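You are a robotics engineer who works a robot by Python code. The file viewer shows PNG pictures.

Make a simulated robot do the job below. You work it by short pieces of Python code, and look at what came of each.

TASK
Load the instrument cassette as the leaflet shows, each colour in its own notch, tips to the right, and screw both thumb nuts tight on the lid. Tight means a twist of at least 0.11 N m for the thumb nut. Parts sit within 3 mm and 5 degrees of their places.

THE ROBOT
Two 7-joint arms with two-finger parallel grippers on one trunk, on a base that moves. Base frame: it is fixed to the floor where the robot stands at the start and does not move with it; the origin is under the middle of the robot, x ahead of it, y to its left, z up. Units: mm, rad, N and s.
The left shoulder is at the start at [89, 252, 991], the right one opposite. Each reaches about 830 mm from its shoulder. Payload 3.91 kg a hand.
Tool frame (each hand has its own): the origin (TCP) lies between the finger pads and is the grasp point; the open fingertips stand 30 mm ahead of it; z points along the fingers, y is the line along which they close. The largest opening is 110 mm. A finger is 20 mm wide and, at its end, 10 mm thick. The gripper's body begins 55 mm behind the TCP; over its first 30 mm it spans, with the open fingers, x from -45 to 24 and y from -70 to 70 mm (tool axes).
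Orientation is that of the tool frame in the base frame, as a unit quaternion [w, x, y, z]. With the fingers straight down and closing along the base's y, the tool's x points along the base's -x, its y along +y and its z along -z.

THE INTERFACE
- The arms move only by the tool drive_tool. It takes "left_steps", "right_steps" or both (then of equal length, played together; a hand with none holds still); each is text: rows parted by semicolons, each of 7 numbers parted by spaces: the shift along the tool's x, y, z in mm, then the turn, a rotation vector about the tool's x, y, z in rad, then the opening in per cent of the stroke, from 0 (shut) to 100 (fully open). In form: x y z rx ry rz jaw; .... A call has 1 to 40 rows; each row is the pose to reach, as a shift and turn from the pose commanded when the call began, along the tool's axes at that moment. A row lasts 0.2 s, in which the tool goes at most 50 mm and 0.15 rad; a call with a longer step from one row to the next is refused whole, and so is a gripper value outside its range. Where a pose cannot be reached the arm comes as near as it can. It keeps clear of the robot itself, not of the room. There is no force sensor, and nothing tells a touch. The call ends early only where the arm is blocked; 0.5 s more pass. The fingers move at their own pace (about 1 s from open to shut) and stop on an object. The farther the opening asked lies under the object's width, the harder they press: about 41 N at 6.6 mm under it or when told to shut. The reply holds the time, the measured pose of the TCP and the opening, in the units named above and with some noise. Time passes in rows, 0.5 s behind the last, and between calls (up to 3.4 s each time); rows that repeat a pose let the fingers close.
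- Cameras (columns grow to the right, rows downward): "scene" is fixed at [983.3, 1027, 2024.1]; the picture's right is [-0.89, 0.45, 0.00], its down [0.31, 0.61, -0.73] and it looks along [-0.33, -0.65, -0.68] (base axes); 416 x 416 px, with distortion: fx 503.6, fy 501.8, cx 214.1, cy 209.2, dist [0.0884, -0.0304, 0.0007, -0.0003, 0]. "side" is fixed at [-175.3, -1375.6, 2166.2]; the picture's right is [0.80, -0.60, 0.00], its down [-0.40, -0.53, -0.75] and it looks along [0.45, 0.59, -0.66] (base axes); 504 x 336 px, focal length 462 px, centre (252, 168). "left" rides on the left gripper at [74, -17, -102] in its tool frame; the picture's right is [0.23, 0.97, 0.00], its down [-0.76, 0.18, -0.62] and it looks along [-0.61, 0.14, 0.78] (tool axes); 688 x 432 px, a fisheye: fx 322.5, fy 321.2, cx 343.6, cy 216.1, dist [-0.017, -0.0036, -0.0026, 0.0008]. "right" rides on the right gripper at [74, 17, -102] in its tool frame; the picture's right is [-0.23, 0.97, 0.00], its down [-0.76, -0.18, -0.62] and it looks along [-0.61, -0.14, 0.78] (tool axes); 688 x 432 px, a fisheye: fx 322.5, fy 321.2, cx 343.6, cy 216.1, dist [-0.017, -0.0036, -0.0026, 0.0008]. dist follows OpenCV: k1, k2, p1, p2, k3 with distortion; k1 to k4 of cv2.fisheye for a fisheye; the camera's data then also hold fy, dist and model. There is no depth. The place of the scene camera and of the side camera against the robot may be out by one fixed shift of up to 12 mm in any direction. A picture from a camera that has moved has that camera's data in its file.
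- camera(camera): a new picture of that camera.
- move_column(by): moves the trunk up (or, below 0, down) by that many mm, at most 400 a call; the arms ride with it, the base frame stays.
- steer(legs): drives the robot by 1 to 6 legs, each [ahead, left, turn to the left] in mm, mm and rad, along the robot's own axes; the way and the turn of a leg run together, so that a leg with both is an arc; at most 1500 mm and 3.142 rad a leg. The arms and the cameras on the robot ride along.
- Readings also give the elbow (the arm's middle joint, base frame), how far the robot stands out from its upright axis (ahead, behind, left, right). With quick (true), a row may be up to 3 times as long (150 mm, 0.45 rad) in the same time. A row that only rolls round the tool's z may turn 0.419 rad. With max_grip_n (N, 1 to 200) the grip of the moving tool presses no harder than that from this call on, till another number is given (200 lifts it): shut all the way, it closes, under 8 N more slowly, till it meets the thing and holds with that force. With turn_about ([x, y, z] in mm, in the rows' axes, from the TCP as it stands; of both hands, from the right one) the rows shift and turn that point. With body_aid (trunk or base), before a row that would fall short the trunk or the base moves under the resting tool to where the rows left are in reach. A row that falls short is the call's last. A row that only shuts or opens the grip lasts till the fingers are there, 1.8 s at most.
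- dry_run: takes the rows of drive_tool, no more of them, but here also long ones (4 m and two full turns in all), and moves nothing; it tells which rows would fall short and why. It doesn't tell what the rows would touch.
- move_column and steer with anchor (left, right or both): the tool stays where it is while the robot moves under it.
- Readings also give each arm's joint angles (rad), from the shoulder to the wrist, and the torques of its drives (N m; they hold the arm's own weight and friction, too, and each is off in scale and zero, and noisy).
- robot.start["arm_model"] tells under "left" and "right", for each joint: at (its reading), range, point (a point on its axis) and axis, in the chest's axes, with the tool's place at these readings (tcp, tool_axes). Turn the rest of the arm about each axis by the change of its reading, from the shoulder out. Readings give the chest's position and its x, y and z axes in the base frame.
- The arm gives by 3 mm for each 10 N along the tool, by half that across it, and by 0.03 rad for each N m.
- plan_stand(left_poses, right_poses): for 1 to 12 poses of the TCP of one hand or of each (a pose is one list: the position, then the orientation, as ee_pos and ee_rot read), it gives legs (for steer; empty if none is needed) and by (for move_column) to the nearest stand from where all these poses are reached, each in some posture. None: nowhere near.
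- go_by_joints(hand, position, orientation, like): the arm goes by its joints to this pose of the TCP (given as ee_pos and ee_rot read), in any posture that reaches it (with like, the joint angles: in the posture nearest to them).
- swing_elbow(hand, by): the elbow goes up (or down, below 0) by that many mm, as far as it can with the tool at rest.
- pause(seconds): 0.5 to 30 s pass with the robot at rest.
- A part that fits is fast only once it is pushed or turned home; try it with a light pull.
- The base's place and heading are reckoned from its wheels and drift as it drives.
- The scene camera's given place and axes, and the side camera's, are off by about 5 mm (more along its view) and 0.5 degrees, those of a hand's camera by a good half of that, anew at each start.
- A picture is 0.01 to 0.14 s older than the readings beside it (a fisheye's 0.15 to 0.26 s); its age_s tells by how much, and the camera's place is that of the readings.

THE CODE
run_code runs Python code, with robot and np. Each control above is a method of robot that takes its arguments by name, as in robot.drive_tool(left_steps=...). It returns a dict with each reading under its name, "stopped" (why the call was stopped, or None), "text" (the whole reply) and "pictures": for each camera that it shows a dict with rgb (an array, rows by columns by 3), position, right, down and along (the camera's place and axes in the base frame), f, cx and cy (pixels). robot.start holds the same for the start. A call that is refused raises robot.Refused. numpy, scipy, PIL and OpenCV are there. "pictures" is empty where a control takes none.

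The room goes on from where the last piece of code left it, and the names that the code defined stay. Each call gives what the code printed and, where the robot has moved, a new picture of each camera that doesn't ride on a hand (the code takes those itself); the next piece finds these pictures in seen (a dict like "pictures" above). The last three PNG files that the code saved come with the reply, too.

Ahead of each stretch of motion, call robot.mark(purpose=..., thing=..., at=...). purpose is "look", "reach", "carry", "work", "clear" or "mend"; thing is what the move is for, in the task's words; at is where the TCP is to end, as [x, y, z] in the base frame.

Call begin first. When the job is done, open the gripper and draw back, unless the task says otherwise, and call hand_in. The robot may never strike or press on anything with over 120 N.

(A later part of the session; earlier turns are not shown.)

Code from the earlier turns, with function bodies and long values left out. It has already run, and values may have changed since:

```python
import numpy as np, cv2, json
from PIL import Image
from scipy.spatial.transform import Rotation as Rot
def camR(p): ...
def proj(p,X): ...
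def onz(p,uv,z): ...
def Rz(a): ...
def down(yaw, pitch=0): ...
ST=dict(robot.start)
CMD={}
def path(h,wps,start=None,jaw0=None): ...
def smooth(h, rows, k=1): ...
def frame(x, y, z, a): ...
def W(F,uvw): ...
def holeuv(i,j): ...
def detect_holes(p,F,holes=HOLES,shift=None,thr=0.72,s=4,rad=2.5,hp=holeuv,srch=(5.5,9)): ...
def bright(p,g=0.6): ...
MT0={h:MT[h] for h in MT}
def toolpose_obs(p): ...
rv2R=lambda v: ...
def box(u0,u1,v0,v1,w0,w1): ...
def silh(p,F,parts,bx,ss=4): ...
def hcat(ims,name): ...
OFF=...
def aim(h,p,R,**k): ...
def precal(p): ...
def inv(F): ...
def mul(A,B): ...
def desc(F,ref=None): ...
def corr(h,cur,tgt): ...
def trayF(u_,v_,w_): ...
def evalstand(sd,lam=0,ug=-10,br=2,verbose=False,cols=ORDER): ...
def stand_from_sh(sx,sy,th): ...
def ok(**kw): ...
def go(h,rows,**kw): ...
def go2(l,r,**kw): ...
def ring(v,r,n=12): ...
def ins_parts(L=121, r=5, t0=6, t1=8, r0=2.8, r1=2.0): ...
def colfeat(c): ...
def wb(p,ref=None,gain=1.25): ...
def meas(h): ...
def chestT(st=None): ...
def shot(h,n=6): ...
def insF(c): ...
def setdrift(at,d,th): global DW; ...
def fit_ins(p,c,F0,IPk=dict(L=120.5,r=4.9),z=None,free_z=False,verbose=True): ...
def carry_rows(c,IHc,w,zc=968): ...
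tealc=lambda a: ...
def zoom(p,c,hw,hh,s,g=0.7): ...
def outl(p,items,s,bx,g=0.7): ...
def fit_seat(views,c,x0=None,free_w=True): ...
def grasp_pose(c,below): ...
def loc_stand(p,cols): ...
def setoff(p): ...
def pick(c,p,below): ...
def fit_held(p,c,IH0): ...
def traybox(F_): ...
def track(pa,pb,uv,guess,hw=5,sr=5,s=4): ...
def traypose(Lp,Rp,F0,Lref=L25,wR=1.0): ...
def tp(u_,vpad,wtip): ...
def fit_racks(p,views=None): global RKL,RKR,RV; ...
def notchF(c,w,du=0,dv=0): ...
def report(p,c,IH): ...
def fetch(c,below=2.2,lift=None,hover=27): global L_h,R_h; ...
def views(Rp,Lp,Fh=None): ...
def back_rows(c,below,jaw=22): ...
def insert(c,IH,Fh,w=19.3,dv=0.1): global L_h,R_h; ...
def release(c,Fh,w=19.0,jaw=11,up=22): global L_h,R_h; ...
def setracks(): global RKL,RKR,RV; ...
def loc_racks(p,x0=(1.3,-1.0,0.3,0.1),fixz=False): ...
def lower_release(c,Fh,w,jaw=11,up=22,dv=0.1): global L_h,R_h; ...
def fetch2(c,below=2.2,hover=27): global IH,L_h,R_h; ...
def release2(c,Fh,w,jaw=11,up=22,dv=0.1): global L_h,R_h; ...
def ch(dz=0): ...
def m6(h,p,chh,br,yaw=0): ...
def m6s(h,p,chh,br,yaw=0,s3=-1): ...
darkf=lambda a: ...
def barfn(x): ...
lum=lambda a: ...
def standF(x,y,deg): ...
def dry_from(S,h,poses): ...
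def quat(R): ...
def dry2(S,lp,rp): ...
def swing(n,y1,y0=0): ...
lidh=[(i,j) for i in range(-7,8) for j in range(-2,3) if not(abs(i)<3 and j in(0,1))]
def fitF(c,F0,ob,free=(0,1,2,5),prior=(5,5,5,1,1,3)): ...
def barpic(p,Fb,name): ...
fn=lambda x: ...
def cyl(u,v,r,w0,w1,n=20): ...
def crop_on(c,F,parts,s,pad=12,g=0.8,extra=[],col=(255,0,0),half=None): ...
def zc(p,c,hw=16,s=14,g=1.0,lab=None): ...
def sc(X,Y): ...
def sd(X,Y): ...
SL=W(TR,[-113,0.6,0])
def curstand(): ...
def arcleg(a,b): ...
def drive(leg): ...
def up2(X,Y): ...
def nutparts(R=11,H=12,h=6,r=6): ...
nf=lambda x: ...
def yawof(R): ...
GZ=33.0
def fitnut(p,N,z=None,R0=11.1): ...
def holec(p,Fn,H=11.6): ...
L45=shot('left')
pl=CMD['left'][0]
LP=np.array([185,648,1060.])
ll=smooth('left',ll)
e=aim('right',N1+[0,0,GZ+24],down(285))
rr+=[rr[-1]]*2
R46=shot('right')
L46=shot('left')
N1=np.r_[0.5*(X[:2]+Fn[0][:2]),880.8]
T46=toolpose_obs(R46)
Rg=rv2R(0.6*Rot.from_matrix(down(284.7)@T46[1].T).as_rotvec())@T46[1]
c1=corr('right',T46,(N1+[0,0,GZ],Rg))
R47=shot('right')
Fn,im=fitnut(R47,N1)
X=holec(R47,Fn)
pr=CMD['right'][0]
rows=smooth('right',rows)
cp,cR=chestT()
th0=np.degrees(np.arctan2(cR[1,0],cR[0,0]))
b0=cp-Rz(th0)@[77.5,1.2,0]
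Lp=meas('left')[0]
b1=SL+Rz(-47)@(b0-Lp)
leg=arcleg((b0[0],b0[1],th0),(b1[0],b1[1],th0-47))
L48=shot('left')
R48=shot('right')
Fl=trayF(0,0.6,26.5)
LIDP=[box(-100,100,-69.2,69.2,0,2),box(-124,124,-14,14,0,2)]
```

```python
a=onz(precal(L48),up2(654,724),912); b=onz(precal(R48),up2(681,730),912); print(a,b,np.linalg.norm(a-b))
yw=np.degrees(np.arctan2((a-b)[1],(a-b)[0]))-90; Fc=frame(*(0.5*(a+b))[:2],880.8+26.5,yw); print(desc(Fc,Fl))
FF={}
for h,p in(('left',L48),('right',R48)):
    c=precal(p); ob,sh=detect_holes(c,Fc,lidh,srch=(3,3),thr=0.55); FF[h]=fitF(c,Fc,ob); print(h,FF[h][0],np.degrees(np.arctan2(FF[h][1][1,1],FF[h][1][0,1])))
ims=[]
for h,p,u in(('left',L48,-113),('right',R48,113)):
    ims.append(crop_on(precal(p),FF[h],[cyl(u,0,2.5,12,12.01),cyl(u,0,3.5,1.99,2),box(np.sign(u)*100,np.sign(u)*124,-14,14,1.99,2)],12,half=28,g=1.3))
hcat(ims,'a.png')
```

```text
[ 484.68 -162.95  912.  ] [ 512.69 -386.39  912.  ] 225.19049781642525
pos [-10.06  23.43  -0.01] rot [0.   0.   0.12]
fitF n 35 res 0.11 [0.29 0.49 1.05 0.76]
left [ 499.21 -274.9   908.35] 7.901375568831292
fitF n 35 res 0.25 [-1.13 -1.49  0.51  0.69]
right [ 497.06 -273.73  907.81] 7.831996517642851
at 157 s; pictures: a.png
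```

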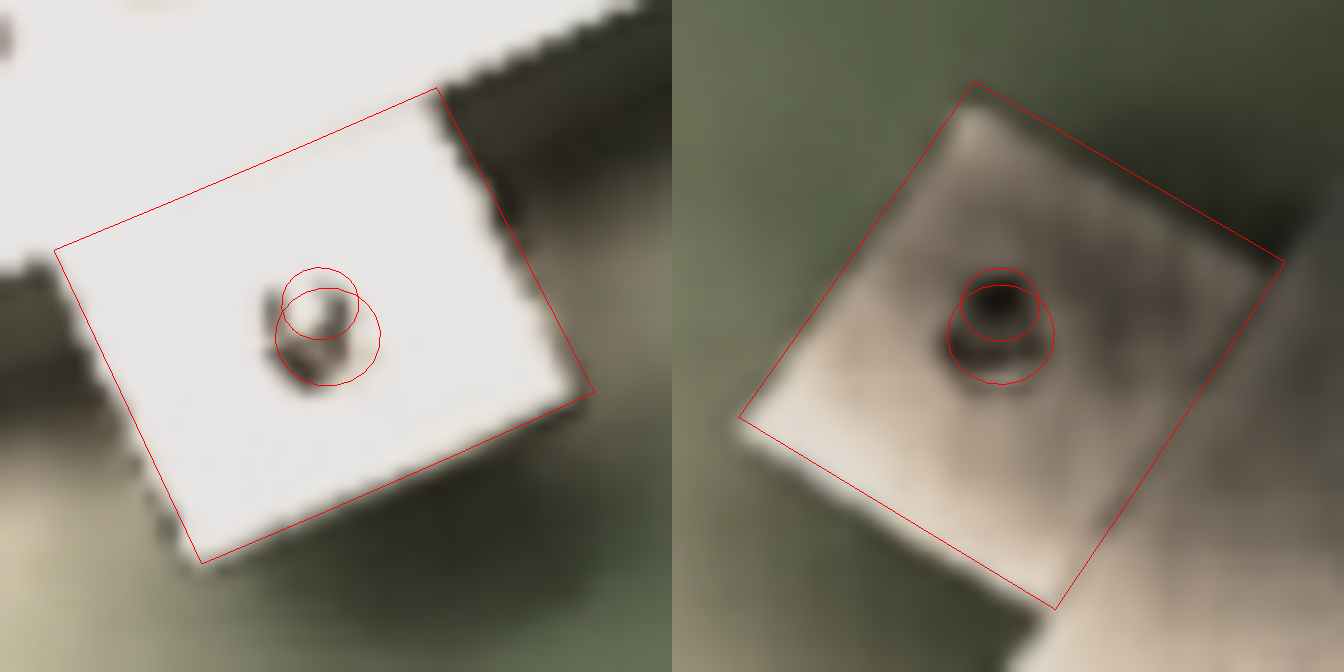

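```python
STUD={'left':W(FF['left'],[-113.2,0.7,11.2]),'right':W(FF['right'],[113.2,0.2,11.7])}; print(STUD)
NIH={'left':np.array([-0.3,0,32.8]),'right':np.array([0,-0.1,33.6])}
for h,br,y in(('left',1,258),('right',2,232)): print(h,m6(h,STUD[h]+[0,0,33],chestT(),br,y))
OFF['left']=(np.array([-0.8,0.8,0.3]),np.radians([-0.2,0,-0.4])); OFF['right']=(np.array([-0.6,0.6,0.3]),np.radians([0.1,-0.1,-0.1]))
eL=aim('left',STUD['left']+[0,0,32.8+25],down(257)); eR=aim('right',STUD['right']+[0,0,33.6+25],down(233))
ll=path('left',[dict(p=eL['p']+[0,0,14],R=down(254),n=3),dict(p=eL['p'],R=eL['R'],n=1,hold=2)])
rr=path('right',[dict(p=eR['p']+[0,0,14],R=eR['R'],n=3),dict(p=eR['p'],R=eR['R'],n=1,hold=2)])
robot.mark(purpose='carry',thing='thumb nuts',at=[float(v) for v in STUD['left']+[0,0,32.8]])
go2(ll,rr)
def lidloc(p,F0,free=(0,1,2,5),thr=0.55,srch=3):
    c=precal(p); ob,sh=detect_holes(c,F0,lidh,srch=(srch,srch),thr=thr); return fitF(c,F0,ob,free=free)
def studpic(p,F,u,g=1.2,du=0,dv=0,half=45,s=8):
    return crop_on(precal(p),F,[cyl(u+du,dv,2.5,11.5,11.51),cyl(u,0,3.5,1.99,2),box(np.sign(u)*100,np.sign(u)*124,-14,14,1.99,2)],s,half=half,g=g)
L49=shot('left'); R49=shot('right'); FF['left']=lidloc(L49,FF['left']); FF['right']=lidloc(R49,FF['right'])
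hcat([studpic(L49,FF['left'],-113),studpic(R49,FF['right'],113)],'a.png')
hcat([Image.fromarray(bright(p,0.9)['rgb']).rotate(180).crop((100,130,588,432)).resize((732,453),Image.BICUBIC) for p in(L49,R49)],'b.png')
```

```text
{'left': array([ 484.34, -162.68,  919.55]), 'right': array([ 512.69, -385.85,  919.51])}
left (np.float64(0.37), [2.6, 0.48, -1.54, 1.94, -1.17, 1.64, 2.87])
right (np.float64(0.07), [-0.53, 2.49, 1.54, 1.92, 1.95, -1.66, -2.79])
left t 158.6 pos [ 485.65 -162.39  978.8 ] err [0.51 1.08 1.75] rot err deg [-0.36  0.02 -0.64] open 20.9 stopped None
   q [2.74, 0.475, -1.63, 1.904, -1.061, 1.592, 2.787] tau [15.6, 0.99, 7.53, -3.3, 0.02, -0.1, -0.1] elbow [419.2, 142.2, 1145.3] chest [128.0, -232.3, 1002.3]
right t 158.6 pos [ 515.96 -387.17  977.4 ] err [ 2.67 -0.72 -0.41] rot err deg [ 0.15 -0.2  -0.3 ] open 20.4 stopped None
   q [-0.408, 2.508, 1.464, 1.871, 2.037, -1.646, -2.859] tau [17.3, 1.1, 7.89, -3.4, 0.05, -0.07, -0.09] elbow [387.0, -662.9, 1132.4] chest [128.0, -232.3, 1002.3]
fitF n 6 res 0.58 [-1.89 -0.48  3.44 -0.27]
fitF n 48 res 0.35 [ 2.21  1.27 -1.06  0.04]
at 159 s; pictures: scene, side, a.png, b.png
```

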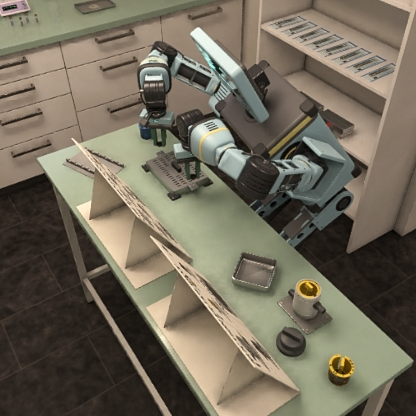

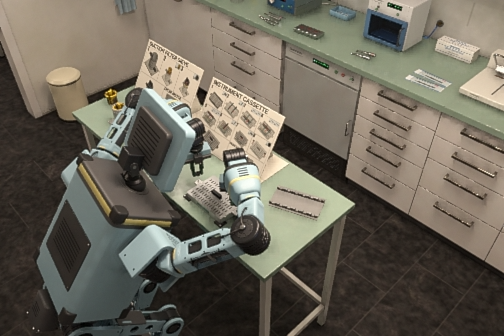

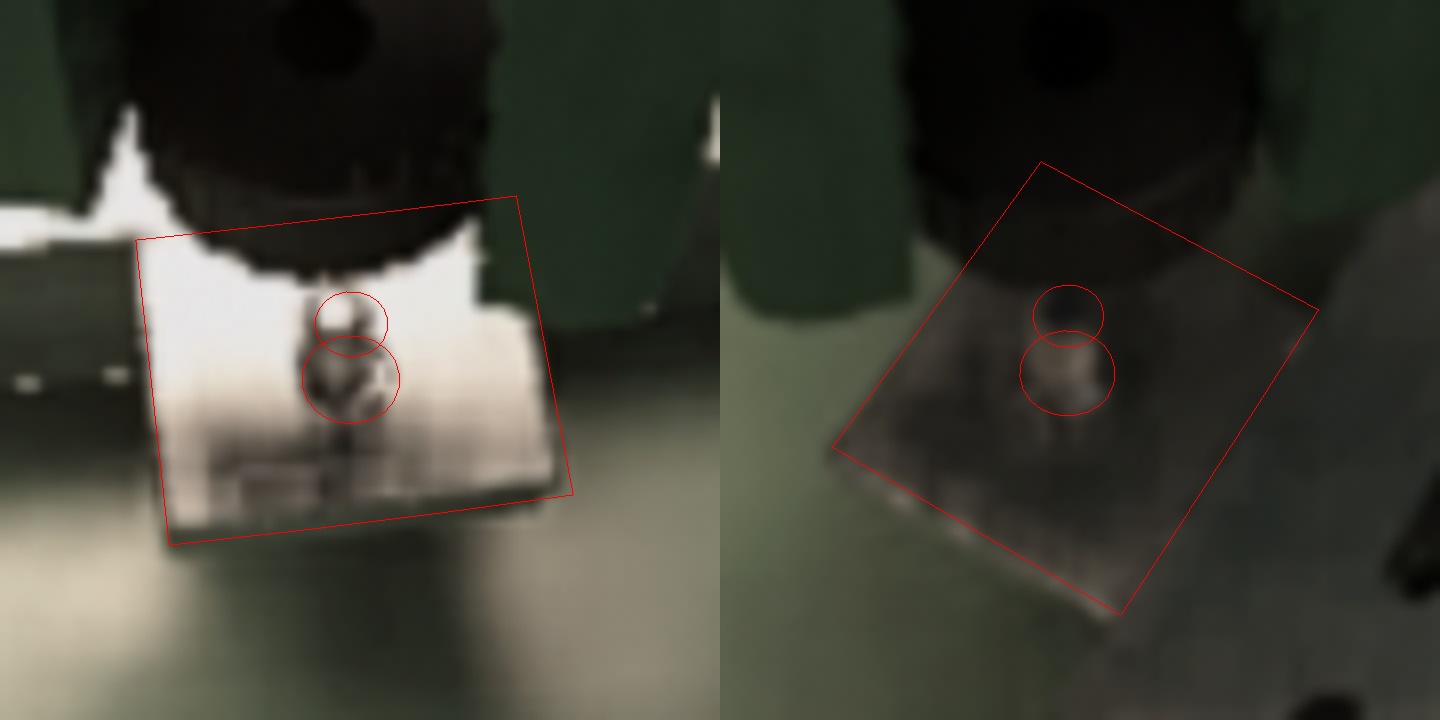

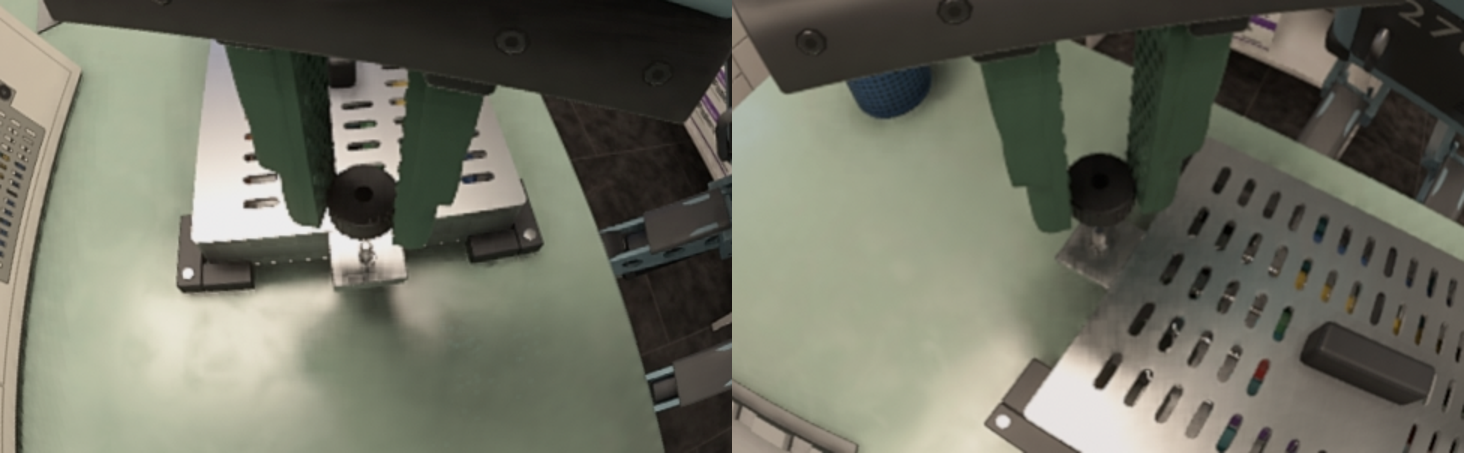

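```python
FF['left']=lidloc(L49,(np.r_[FF['left'][0][:2],907.7],FF['left'][1]),free=(0,1),thr=0.5)
uvs=[proj(precal(p),W(FF[h],[u,0,11.5]))[0] for h,p,u in(('left',L49,-113),('right',R49,113))]; print(uvs)
hcat([zc(L49,uvs[0]+[0,-8],hw=30,s=12),zc(R49,uvs[1]+[0,-12],hw=14,s=26)],'a.png')
```

```text
fitF n 7 res 0.72 [ 2.82 -0.26]
[array([341.81, 137.56]), array([341.95, 146.97])]
at 159 s; pictures: a.png
```

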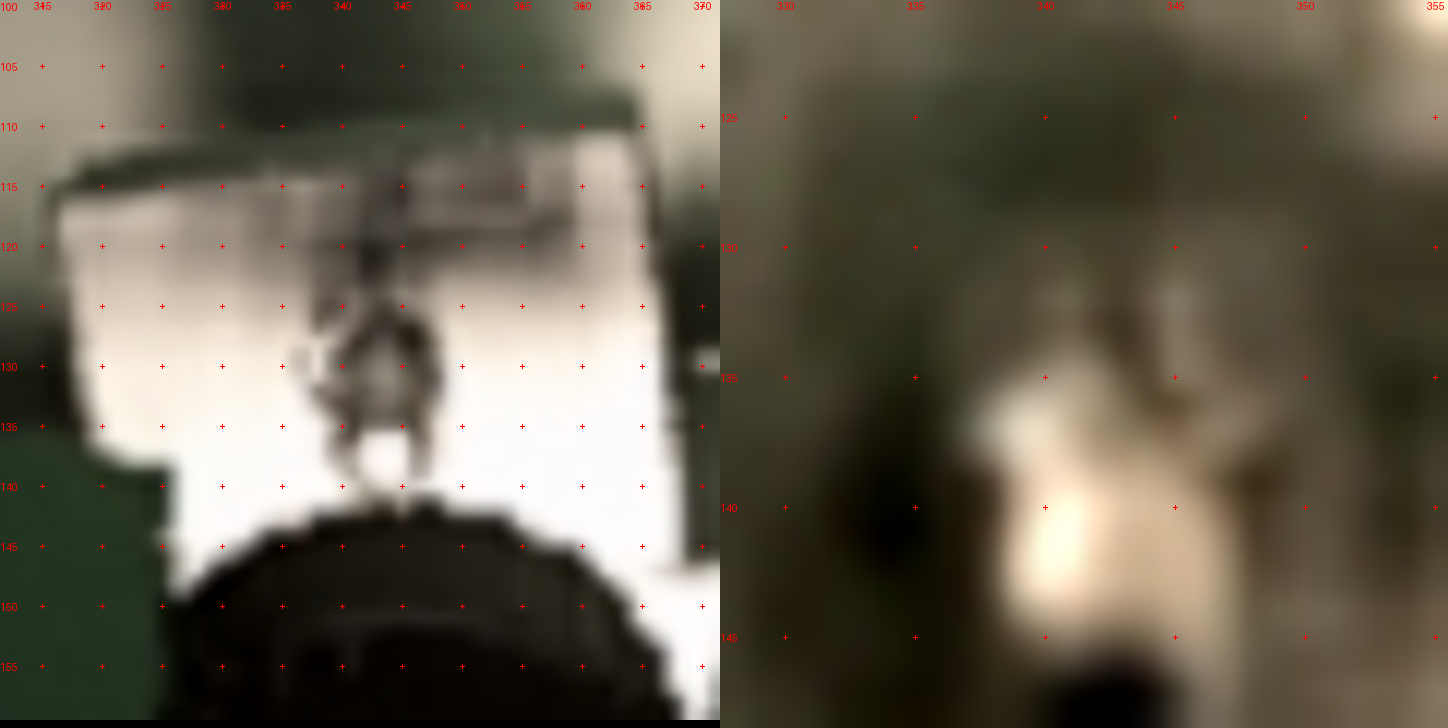

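```python
def intool(p,X): return mul(inv(toolpose_obs(p)),(np.array(X,float),np.eye(3)))[0]
cL=precal(L49)
for z in(918.5,919.4,920.3): print(z,intool(L49,onz(cL,[343.4,137.8],z)),intool(R49,onz(precal(R49),[342.5,147.8],z)))
for z in(909,909.8,910.6):
    a,b=onz(cL,[316,116.7],z),onz(cL,[364.3,110.4],z); m=0.5*(a+b)+11*FF['left'][1][:,0]; print('ear width',np.linalg.norm(a-b),'hole',intool(L49,m))
print('R lid',FF['right'][0],intool(R49,W(FF['right'],[113,0,11.5])))
print(toolpose_obs(L49)[1][:,2],toolpose_obs(R49)[1][:,2])
for t in['0 0 0.3 0 0 0.41 0','0 0 0 0 0 0.41 0','0.2 0.1 0.3 0 0 0.41 0']:
    print(t,robot.dry_run(left_steps=t)['text'])
r=robot.camera(camera='left'); print(list(r.keys()))
```

```text
918.5 [-1.83 -0.51 60.52] [-1.68 -0.54 58.88]
919.4 [-1.43 -0.61 59.62] [-1.25 -0.43 57.98]
920.3 [-1.03 -0.7  58.71] [-0.83 -0.32 57.08]
ear width 27.514251516143993 hole [-1.72 -1.02 70.02]
ear width 27.386740987370057 hole [-1.43 -1.08 69.22]
ear width 27.259230458596125 hole [-1.14 -1.13 68.41]
R lid [ 498.62 -275.74  906.74] [-1.24 -0.74 59.14]
[ 0. -0. -1.] [ 0.  0. -1.]
0 0 0.3 0 0 0.41 0 every row is in reach
0 0 0 0 0 0.41 0 every row is in reach
0.2 0.1 0.3 0 0 0.41 0 every row is in reach
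['stopped', 'text', 'taken', 'pictures']
at 159 s; pictures: scene, side
```

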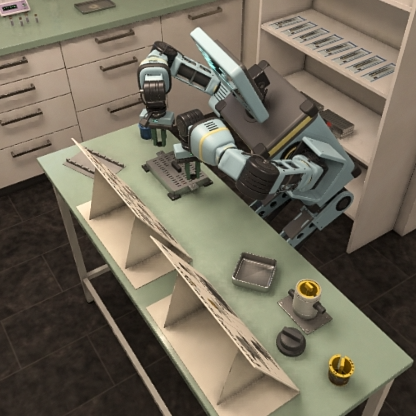

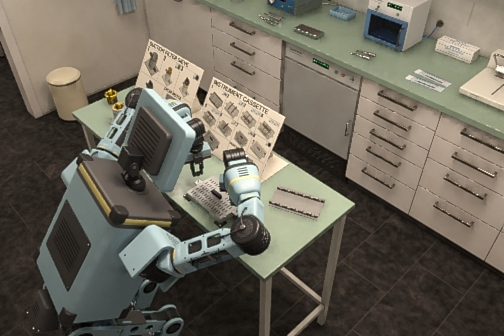

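```python
T49=toolpose_obs(L49); SLt=W(T49,[-1.5,-0.65,59.8]); print(SLt)
FF['left']=(SLt-FF['left'][1]@np.array([-113.2,0.3,11.6]),FF['left'][1])
nb=W(T49,NIH['left']); Rl=rv2R(0.7*Rot.from_matrix(down(yawof(T49[1]))@T49[1].T).as_rotvec())
cur=(nb,np.eye(3)); c1=corr('left',cur,(SLt+[0,0,3],Rl)); c2=corr('left',cur,(SLt+[0,0,-3.0],Rl))
go('left',path('left',[dict(p=c1[0],R=c1[1],n=2),dict(p=c2[0],n=2,hold=2)]))
L50=shot('left'); print('nut bottom above tip',W(toolpose_obs(L50),NIH['left'])-SLt)
hcat([studpic(L50,FF['left'],-113,g=0.7,half=55,s=7),zc(L50,(345,160),hw=35,s=11)],'a.png')
```

```text
[ 484.39 -164.04  919.22]
left t 159.9 pos [ 484.55 -162.49  946.9 ] err [ 0.28  2.15 -0.15] rot err deg [-0.57 -0.08 -0.64] open 20.9 stopped None
   q [2.695, 0.48, -1.66, 1.953, -1.117, 1.539, 2.813] tau [16.53, 0.67, 8.43, -4.13, 0.02, 0.01, -0.09] elbow [426.8, 141.3, 1133.5] chest [128.1, -232.3, 1002.3]
nut bottom above tip [ 0.49  0.56 -5.3 ]
at 160 s; pictures: scene, side, a.png
```

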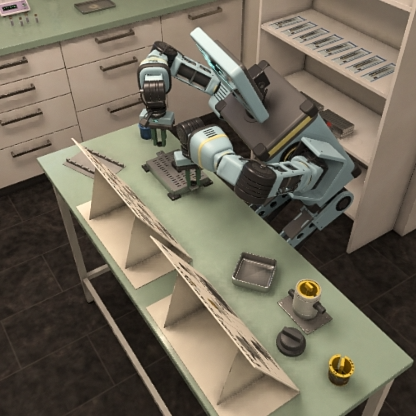

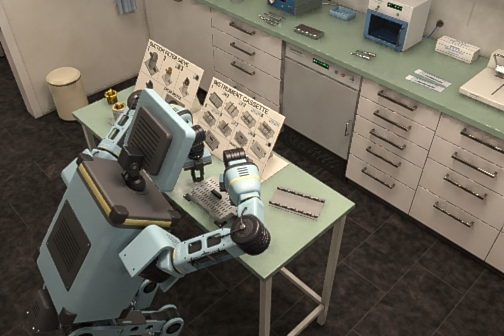

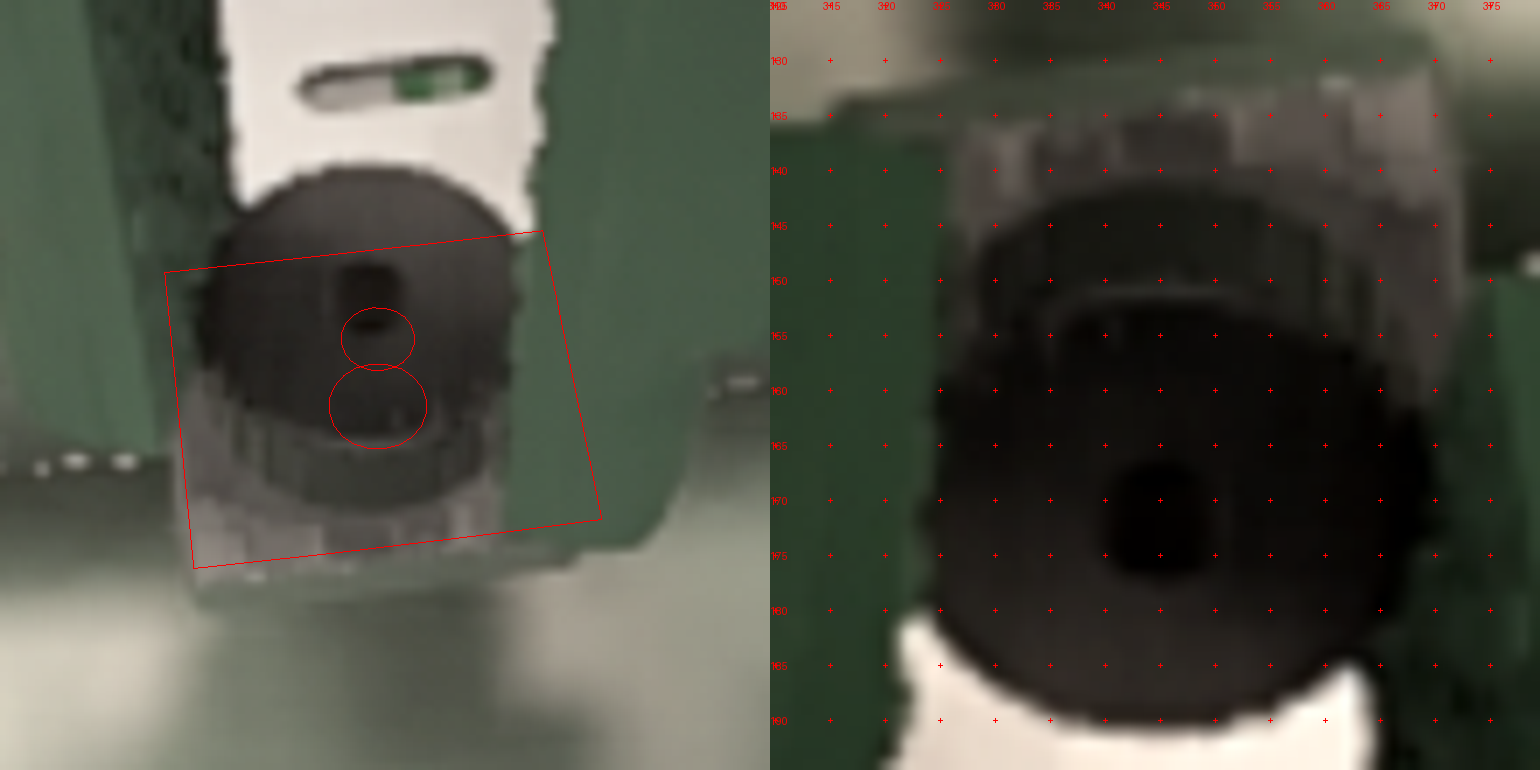

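```python
p0=CMD['left'][0]
go('left',path('left',[dict(p=p0+[0,0,-4.5],n=2,hold=2)]))
L51=shot('left'); print('nut bottom above tip',W(toolpose_obs(L51),NIH['left'])-SLt, toolpose_obs(L51)[0]-CMD['left'][0], toolpose_obs(L50)[0]-L50['cmd'][0], toolpose_obs(L49)[0]-L49['cmd'][0])
hcat([studpic(L51,FF['left'],-113,g=0.7,half=55,s=7),zc(L51,(345,160),hw=35,s=11)],'a.png')
def lidz(p,F0,thr=0.5):
    c=precal(p); ob,sh=detect_holes(c,F0,lidh,srch=(3,3),thr=thr); return ob
for p in(L49,L50,L51): print([ij for ij,_ in lidz(p,FF['left'],0.6)])
```

```text
left t 160.8 pos [ 484.45 -162.49  946.8 ] err [0.18 2.15 4.25] rot err deg [-0.41 -0.1  -0.55] open 20.9 stopped None
   q [2.695, 0.478, -1.66, 1.953, -1.119, 1.539, 2.815] tau [13.26, -1.05, 5.9, -2.57, 0.19, -0.58, -0.04] elbow [426.8, 141.3, 1133.5] chest [127.6, -232.1, 1002.4]
nut bottom above tip [ 0.74  0.09 -4.66] [0.84 1.05 4.8 ] [ 0.63  1.55 -0.34] [0.18 0.92 1.96]
[(-7, -2), (-7, 2), (-6, 2), (-5, 0), (-4, 0), (-3, 0)]
[(-7, -2), (-7, 0), (-6, 0), (-5, 0), (-4, 0)]
[(-7, -2), (-7, 0), (-6, 0), (-5, 0), (-4, 0)]
at 161 s; pictures: scene, side, a.png
```

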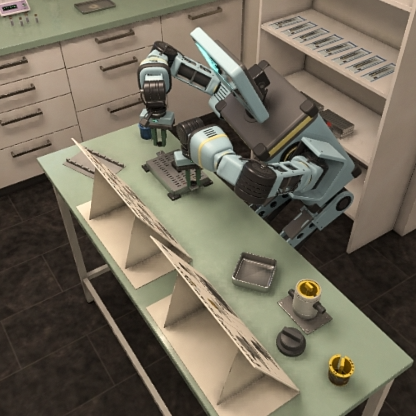

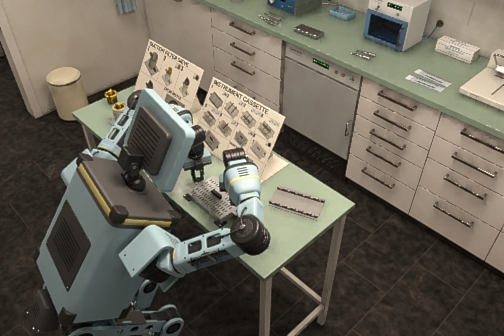

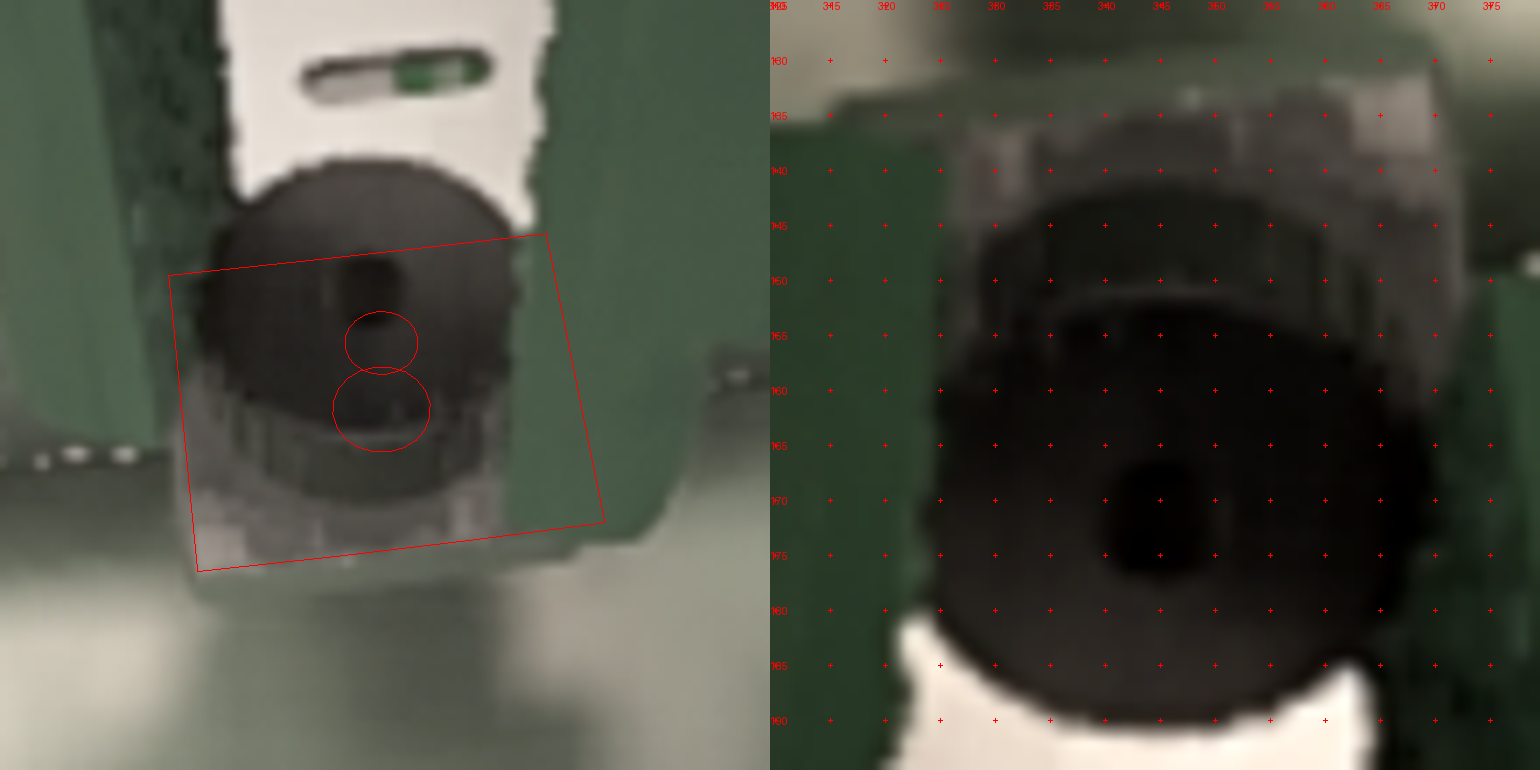

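```python
robot.mark(purpose='work',thing='left thumb nut',at=[float(SLt[0]),float(SLt[1]),942.5])
def turn(h,ang,dz=0,hold=2,step=0.41,**kw):
    n=int(np.ceil(abs(ang)/step)); p0=CMD[h][0]
    return go(h,path(h,[dict(p=p0+[0,0,dz],rv=[0,0,ang],n=n,hold=hold)]),**kw)
turn('left',2.85,dz=1.0)
L52=shot('left'); print('nut bottom above tip',W(toolpose_obs(L52),NIH['left'])-SLt, toolpose_obs(L52)[0]-CMD['left'][0])
F52=lidloc(L52,FF['left']); print('nut in lid frame',mul(inv(F52),(W(toolpose_obs(L52),NIH['left']),np.eye(3)))[0])
R52=shot('right')
hcat([studpic(L52,F52,-113,g=0.7,half=55,s=7),zc(L52,(345,160),hw=35,s=11)],'a.png')
Image.fromarray(bright(L52,0.8)['rgb']).rotate(180).resize((1376,864),Image.BICUBIC).save('b.png')
```

```text
left t 162.9 pos [ 483.33 -165.68  946.8 ] err [-0.94 -1.04  3.25] rot err deg [-0.56 -0.12 -0.46] open 20.9 stopped None
   q [2.424, 0.461, -1.351, 1.951, -1.265, 1.782, 0.066] tau [14.61, 0.11, 6.58, -0.96, 0.37, 0.0, -0.1] elbow [454.0, 136.8, 1063.3] chest [128.4, -231.4, 1000.1]
nut bottom above tip [ 0.51 -0.91 -5.22] [ 0.61 -0.48  3.25]
fitF n 23 res 0.22 [ 0.06 -0.7   0.38 -0.17]
nut in lid frame [-112.29    1.06    6.01]
at 163 s; pictures: scene, side, a.png, b.png
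```

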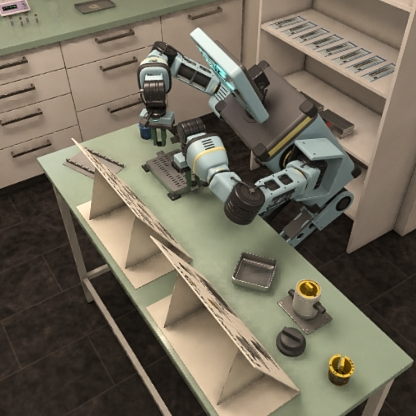

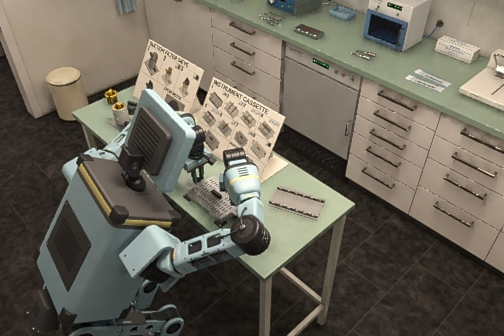

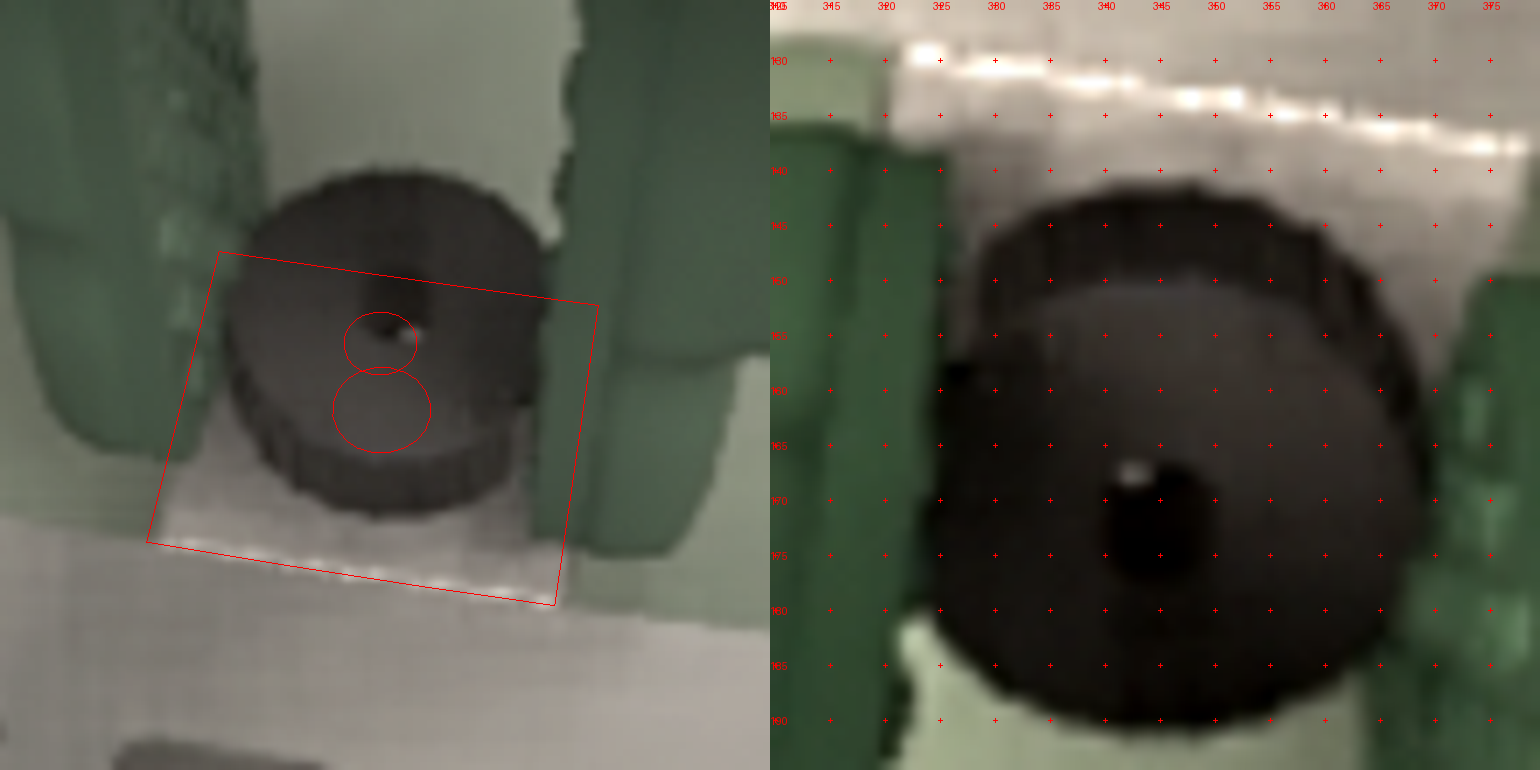

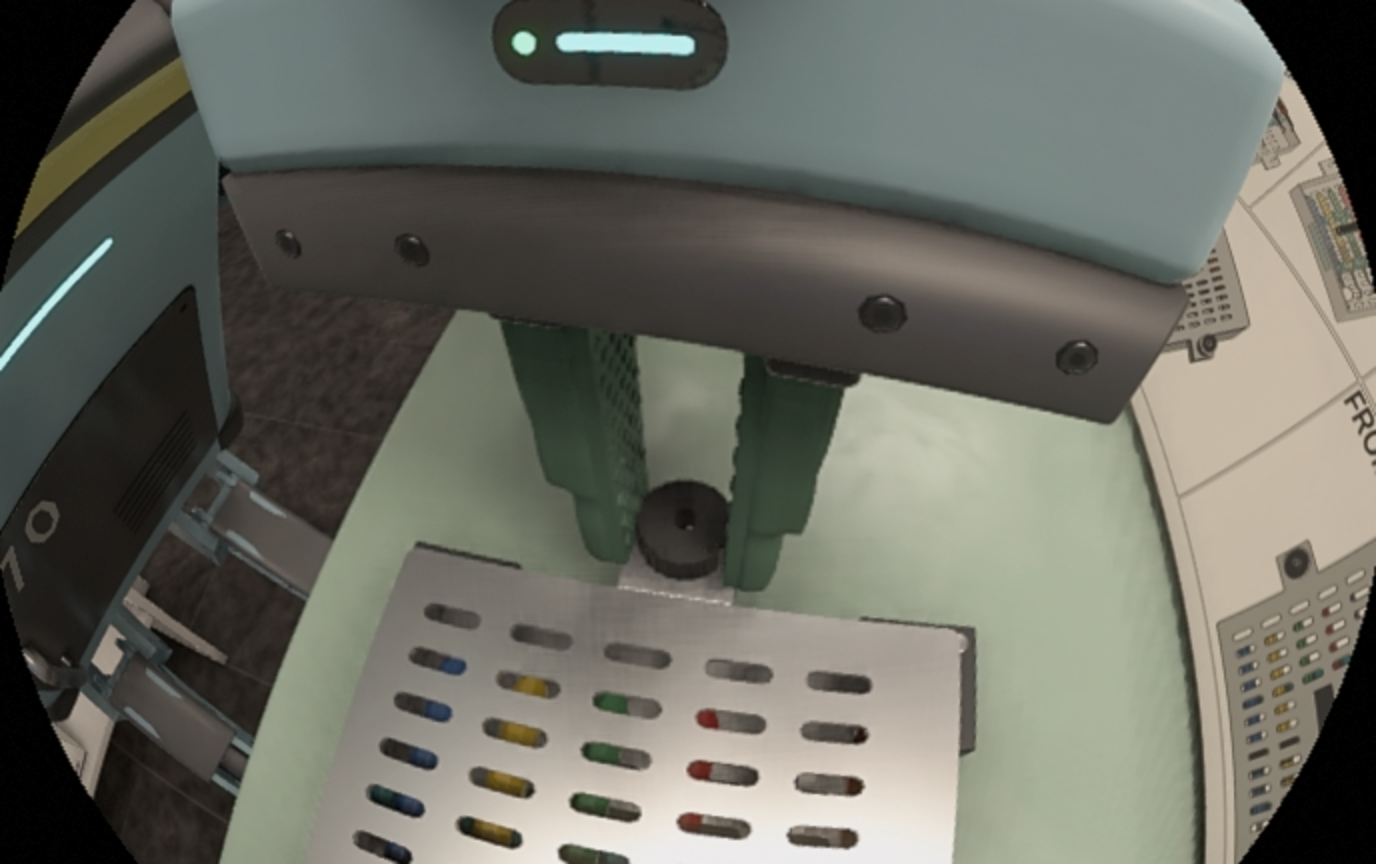

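```python
print([l for l in ST['text'].split('\n') if 'allow' in l])
turn('left',2.85,dz=0)
print([l for l in ST['text'].split('\n') if 'allow' in l])
L53=shot('left'); print('nut bottom above tip',W(toolpose_obs(L53),NIH['left'])-SLt, toolpose_obs(L53)[0]-CMD['left'][0])
F53=lidloc(L53,FF['left']); print('nut in lid frame',mul(inv(F53),(W(toolpose_obs(L53),NIH['left']),np.eye(3)))[0])
hcat([studpic(L53,F53,-113,g=0.7,half=55,s=7),zc(L53,(345,160),hw=35,s=11)],'a.png')
```

```text
["left joints allow a turn about the tool's z of: [3.142, -3.142]"]
left t 164.7 pos [ 484.25 -162.89  947.8 ] err [-0.02  1.75  4.25] rot err deg [-0.48 -0.06 -0.37] open 20.9 stopped None
   q [2.382, 0.459, -1.323, 1.958, -1.29, 1.803, -2.777] tau [15.68, -0.14, 6.42, -1.67, 0.13, -0.08, -0.04] elbow [458.4, 135.9, 1057.4] chest [127.6, -231.8, 1004.4]
["left joints allow a turn about the tool's z of: [0.175, -5.934]"]
nut bottom above tip [ 0.43 -0.03 -4.98] [0.41 0.94 3.49]
fitF n 11 res 0.33 [-0.24 -0.15  0.93  0.16]
nut in lid frame [-112.86    1.2     5.7 ]
at 165 s; pictures: scene, side, a.png
```

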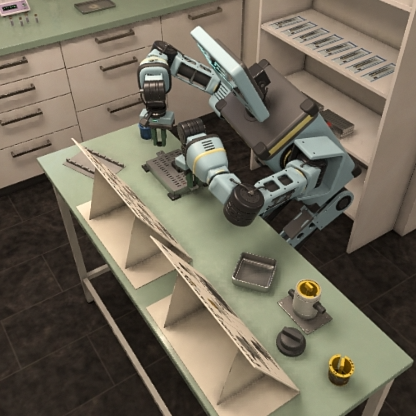

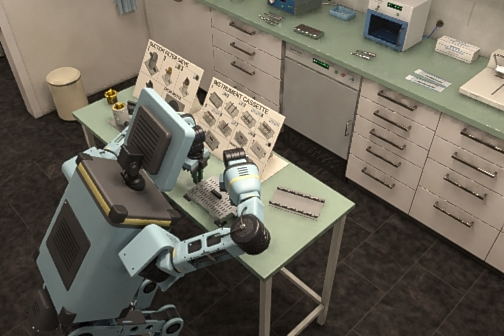

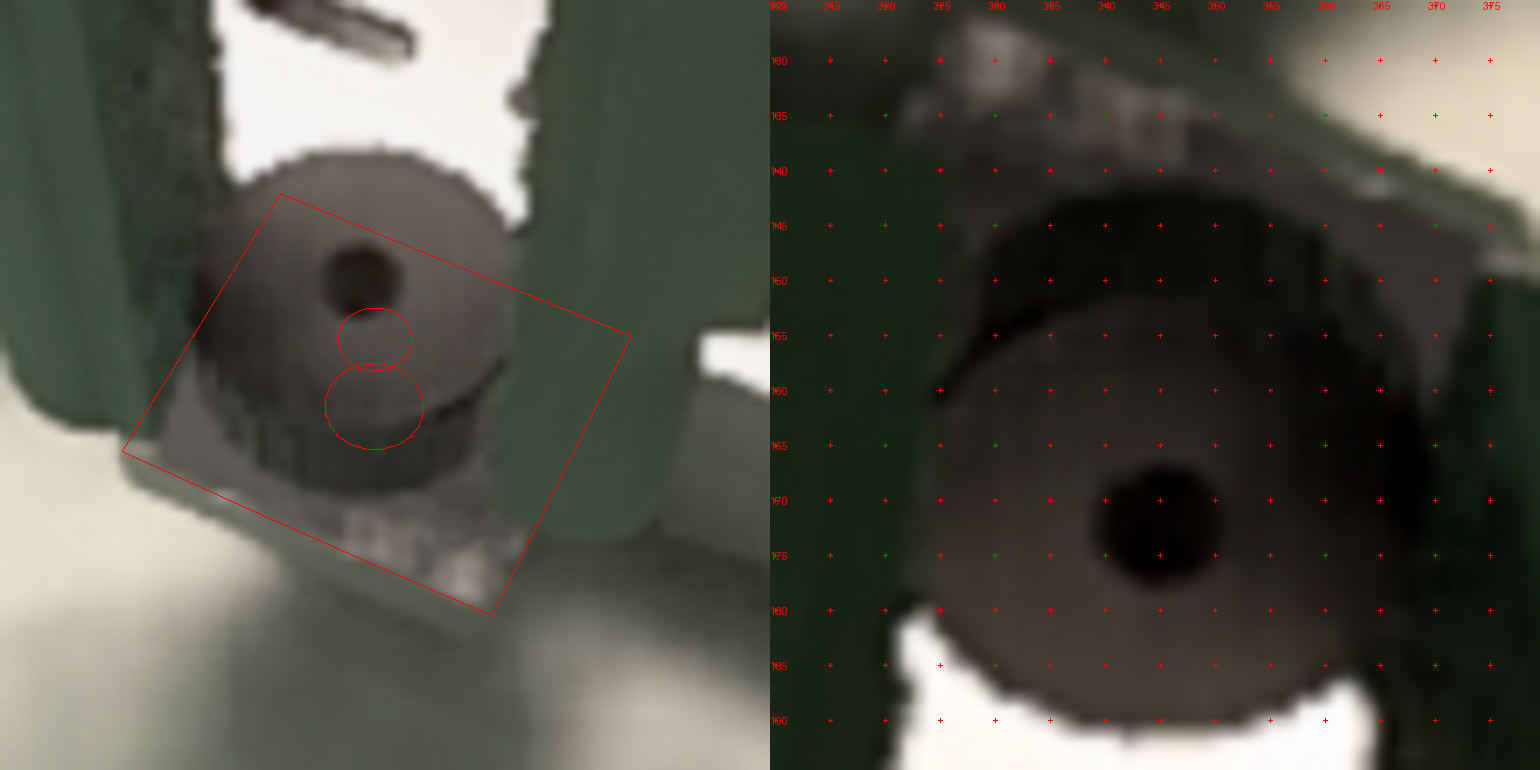

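```python
def camtool(p):
    t,M=MT0[p['h']]; R=camR(p)@M.T; return p['position']-R@t
L53b=shot('left',16)
for k,p in(('L49',L49),('L50',L50),('L51',L51),('L52',L52),('L53',L53),('L53b',L53b)): print(k,camtool(p),p['tcp'][0],p['cmd'][0][2])
def holes_masked(p,F,thr=0.45):
    c=precal(p); ob,sh=detect_holes(c,F,lidh,srch=(2,2),thr=thr,rad=1.8); T=toolpose_obs(p); o=p['open']/2
    m=silh(c,T,[box(-12,12,o-1,o+24,-55,31),box(-12,12,-o-24,-o+1,-55,31),box(-60,26,-75,75,-90,-54),cyl(0,0,12,20,33)],np.array([0,0,688,432]),1)
    good=[]
    for ij,q in ob:
        uv=proj(c,W(F,holeuv(*ij))+np.outer([-8,0,8],F[1][:,1])).round().astype(int)
        if (uv>3).all() and (uv<[684,428]).all() and m[uv[:,1],uv[:,0]].max()==0: good.append((ij,q))
    return good
for k,p in(('L49',L49),('L50',L50),('L51',L51),('L52',L52),('L53b',L53b)):
    ob=holes_masked(p,FF['left']); Fk=fitF(precal(p),FF['left'],ob); print(k,[ij for ij,_ in ob][:12],'nut in lid',mul(inv(Fk),(W(toolpose_obs(p),NIH['left']),np.eye(3)))[0])
hcat([Image.fromarray(bright(p,0.9)['rgb']).rotate(180).crop((140,130,548,360)).resize((816,460),Image.BICUBIC) for p in(L51,L53b)],'a.png')
hcat([zc(p,(345,171),hw=10,s=24) for p in(L45,L51,L52,L53b)],'b.png')
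```

```text
L49 [ 484.99 -162.72  979.23] [ 485.65 -162.39  978.8 ] 977.0490285693345
L50 [ 485.26 -163.69  946.53] [ 484.55 -162.49  946.9 ] 947.0503051768122
L51 [ 485.76 -164.69  947.9 ] [ 484.45 -162.49  946.8 ] 942.5503051768122
L52 [ 486.44 -164.55  946.8 ] [ 483.33 -165.68  946.8 ] 943.5503051768122
L53 [ 485.12 -164.5   946.28] [ 484.25 -162.89  947.8 ] 943.5503051768122
L53b [ 485.12 -164.5   946.28] [ 484.25 -162.89  947.8 ] 943.5503051768122
fitF n 1 res 0.00 [-0.16 -0.44 -0.08  0.16]
L49 [(-5, 0)] nut in lid [-114.      2.09   38.68]
fitF n 3 res 0.08 [-0.15 -0.65 -0.98 -0.31]
L50 [(-7, 0), (-6, 0), (-5, 0)] nut in lid [-113.55    0.9     7.27]
fitF n 3 res 0.05 [ 0.42 -0.32 -0.42 -0.2 ]
L51 [(-7, 0), (-6, 0), (-5, 0)] nut in lid [-113.62    0.96    7.36]
fitF n 22 res 0.17 [ 0.06 -0.66  0.36 -0.14]
L52 [(-7, -2), (-7, -1), (-7, 0), (-7, 1), (-7, 2), (-6, -2), (-6, -1), (-6, 0), (-6, 1), (-6, 2), (-5, -2), (-5, -1)] nut in lid [-112.29    1.07    6.03]
fitF n 5 res 0.10 [-0.22 -0.26  1.04  0.  ]
L53b [(-7, -2), (-6, -2), (-6, 1), (-5, -2), (-4, -2)] nut in lid [-112.89    0.99    5.58]
at 165 s; pictures: a.png, b.png
```

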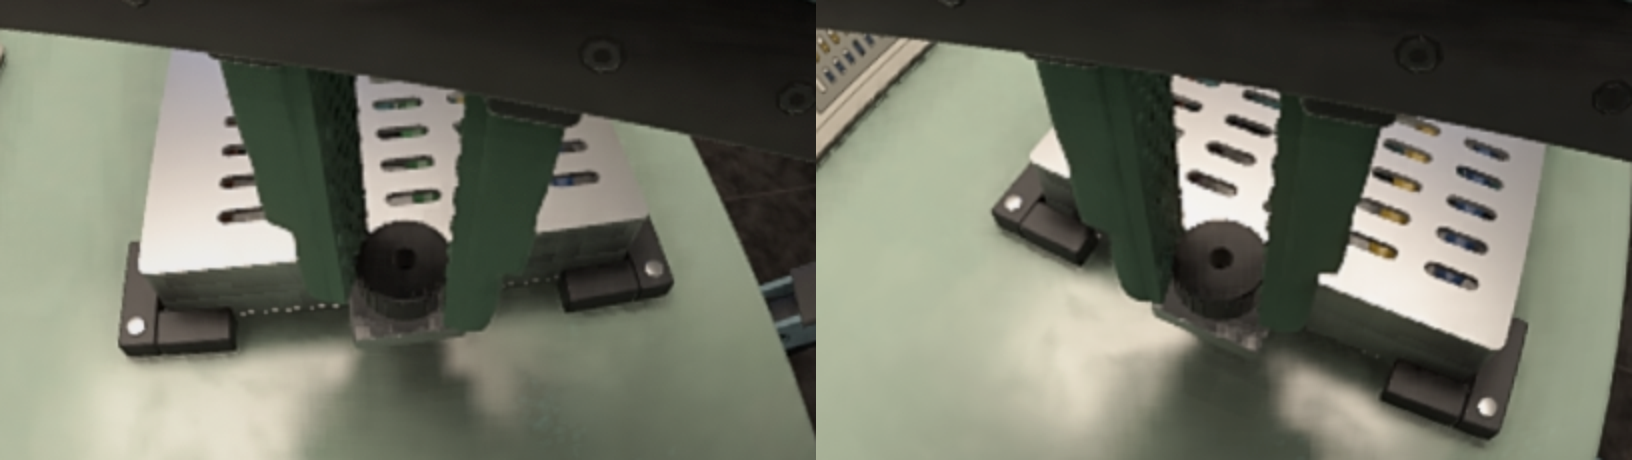

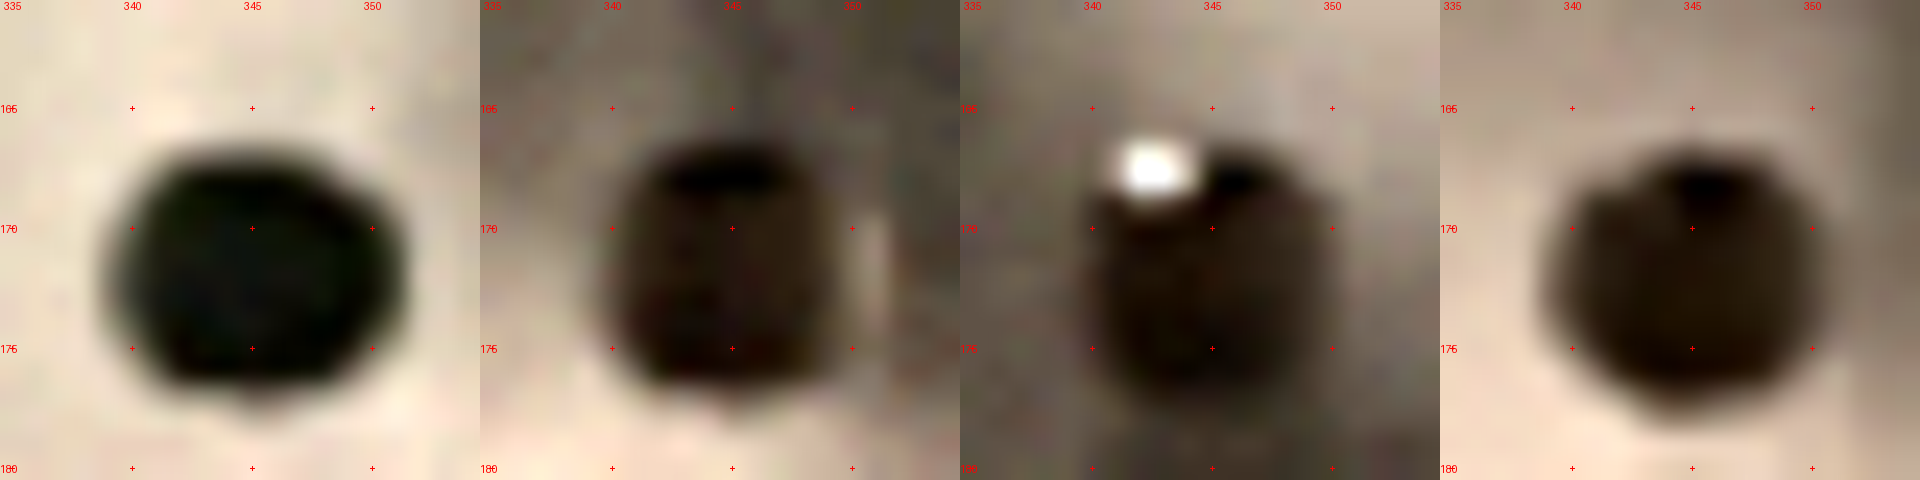

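```python
R53=shot('right',12); ob=holes_masked(R53,FF['right'],0.55); Fr=fitF(precal(R53),FF['right'],ob); Fr6=fitF(precal(R53),FF['right'],ob,free=range(6))
ob0=holes_masked(R49,FF['right'],0.55); Fr0=fitF(precal(R49),FF['right'],ob0)
print(intool(R53,W(Fr,[113,0,11.6])),intool(R53,W(Fr6,[113,0,11.6])),intool(R49,W(Fr0,[113,0,11.6])), W(Fr,[113,0,11.6]))
hcat([zc(bright(p,0.6),(342,143),hw=16,s=22) for p in(R49,R53)],'a.png')
G0=np.array([[330,135],[342,143]],float); print(track(R49,R53,G0,G0,hw=6,sr=4,s=8))
```

```text
fitF n 46 res 0.39 [-0.59 -0.39 -0.66 -0.14]
fitF n 46 res 0.37 [-0.62 -0.5  -1.08 -0.46  0.08 -0.18]
fitF n 46 res 0.34 [ 0.01  0.02  0.03 -0.  ]
[-1.23 -0.77 59.78] [-1.28 -0.83 60.35] [-1.24 -0.73 59.01] [ 513.34 -387.19  917.68]
[(array([329.75, 135.25]), np.float32(0.96491784)), (array([342.38, 143.  ]), np.float32(0.9432525))]
at 165 s; pictures: a.png
```

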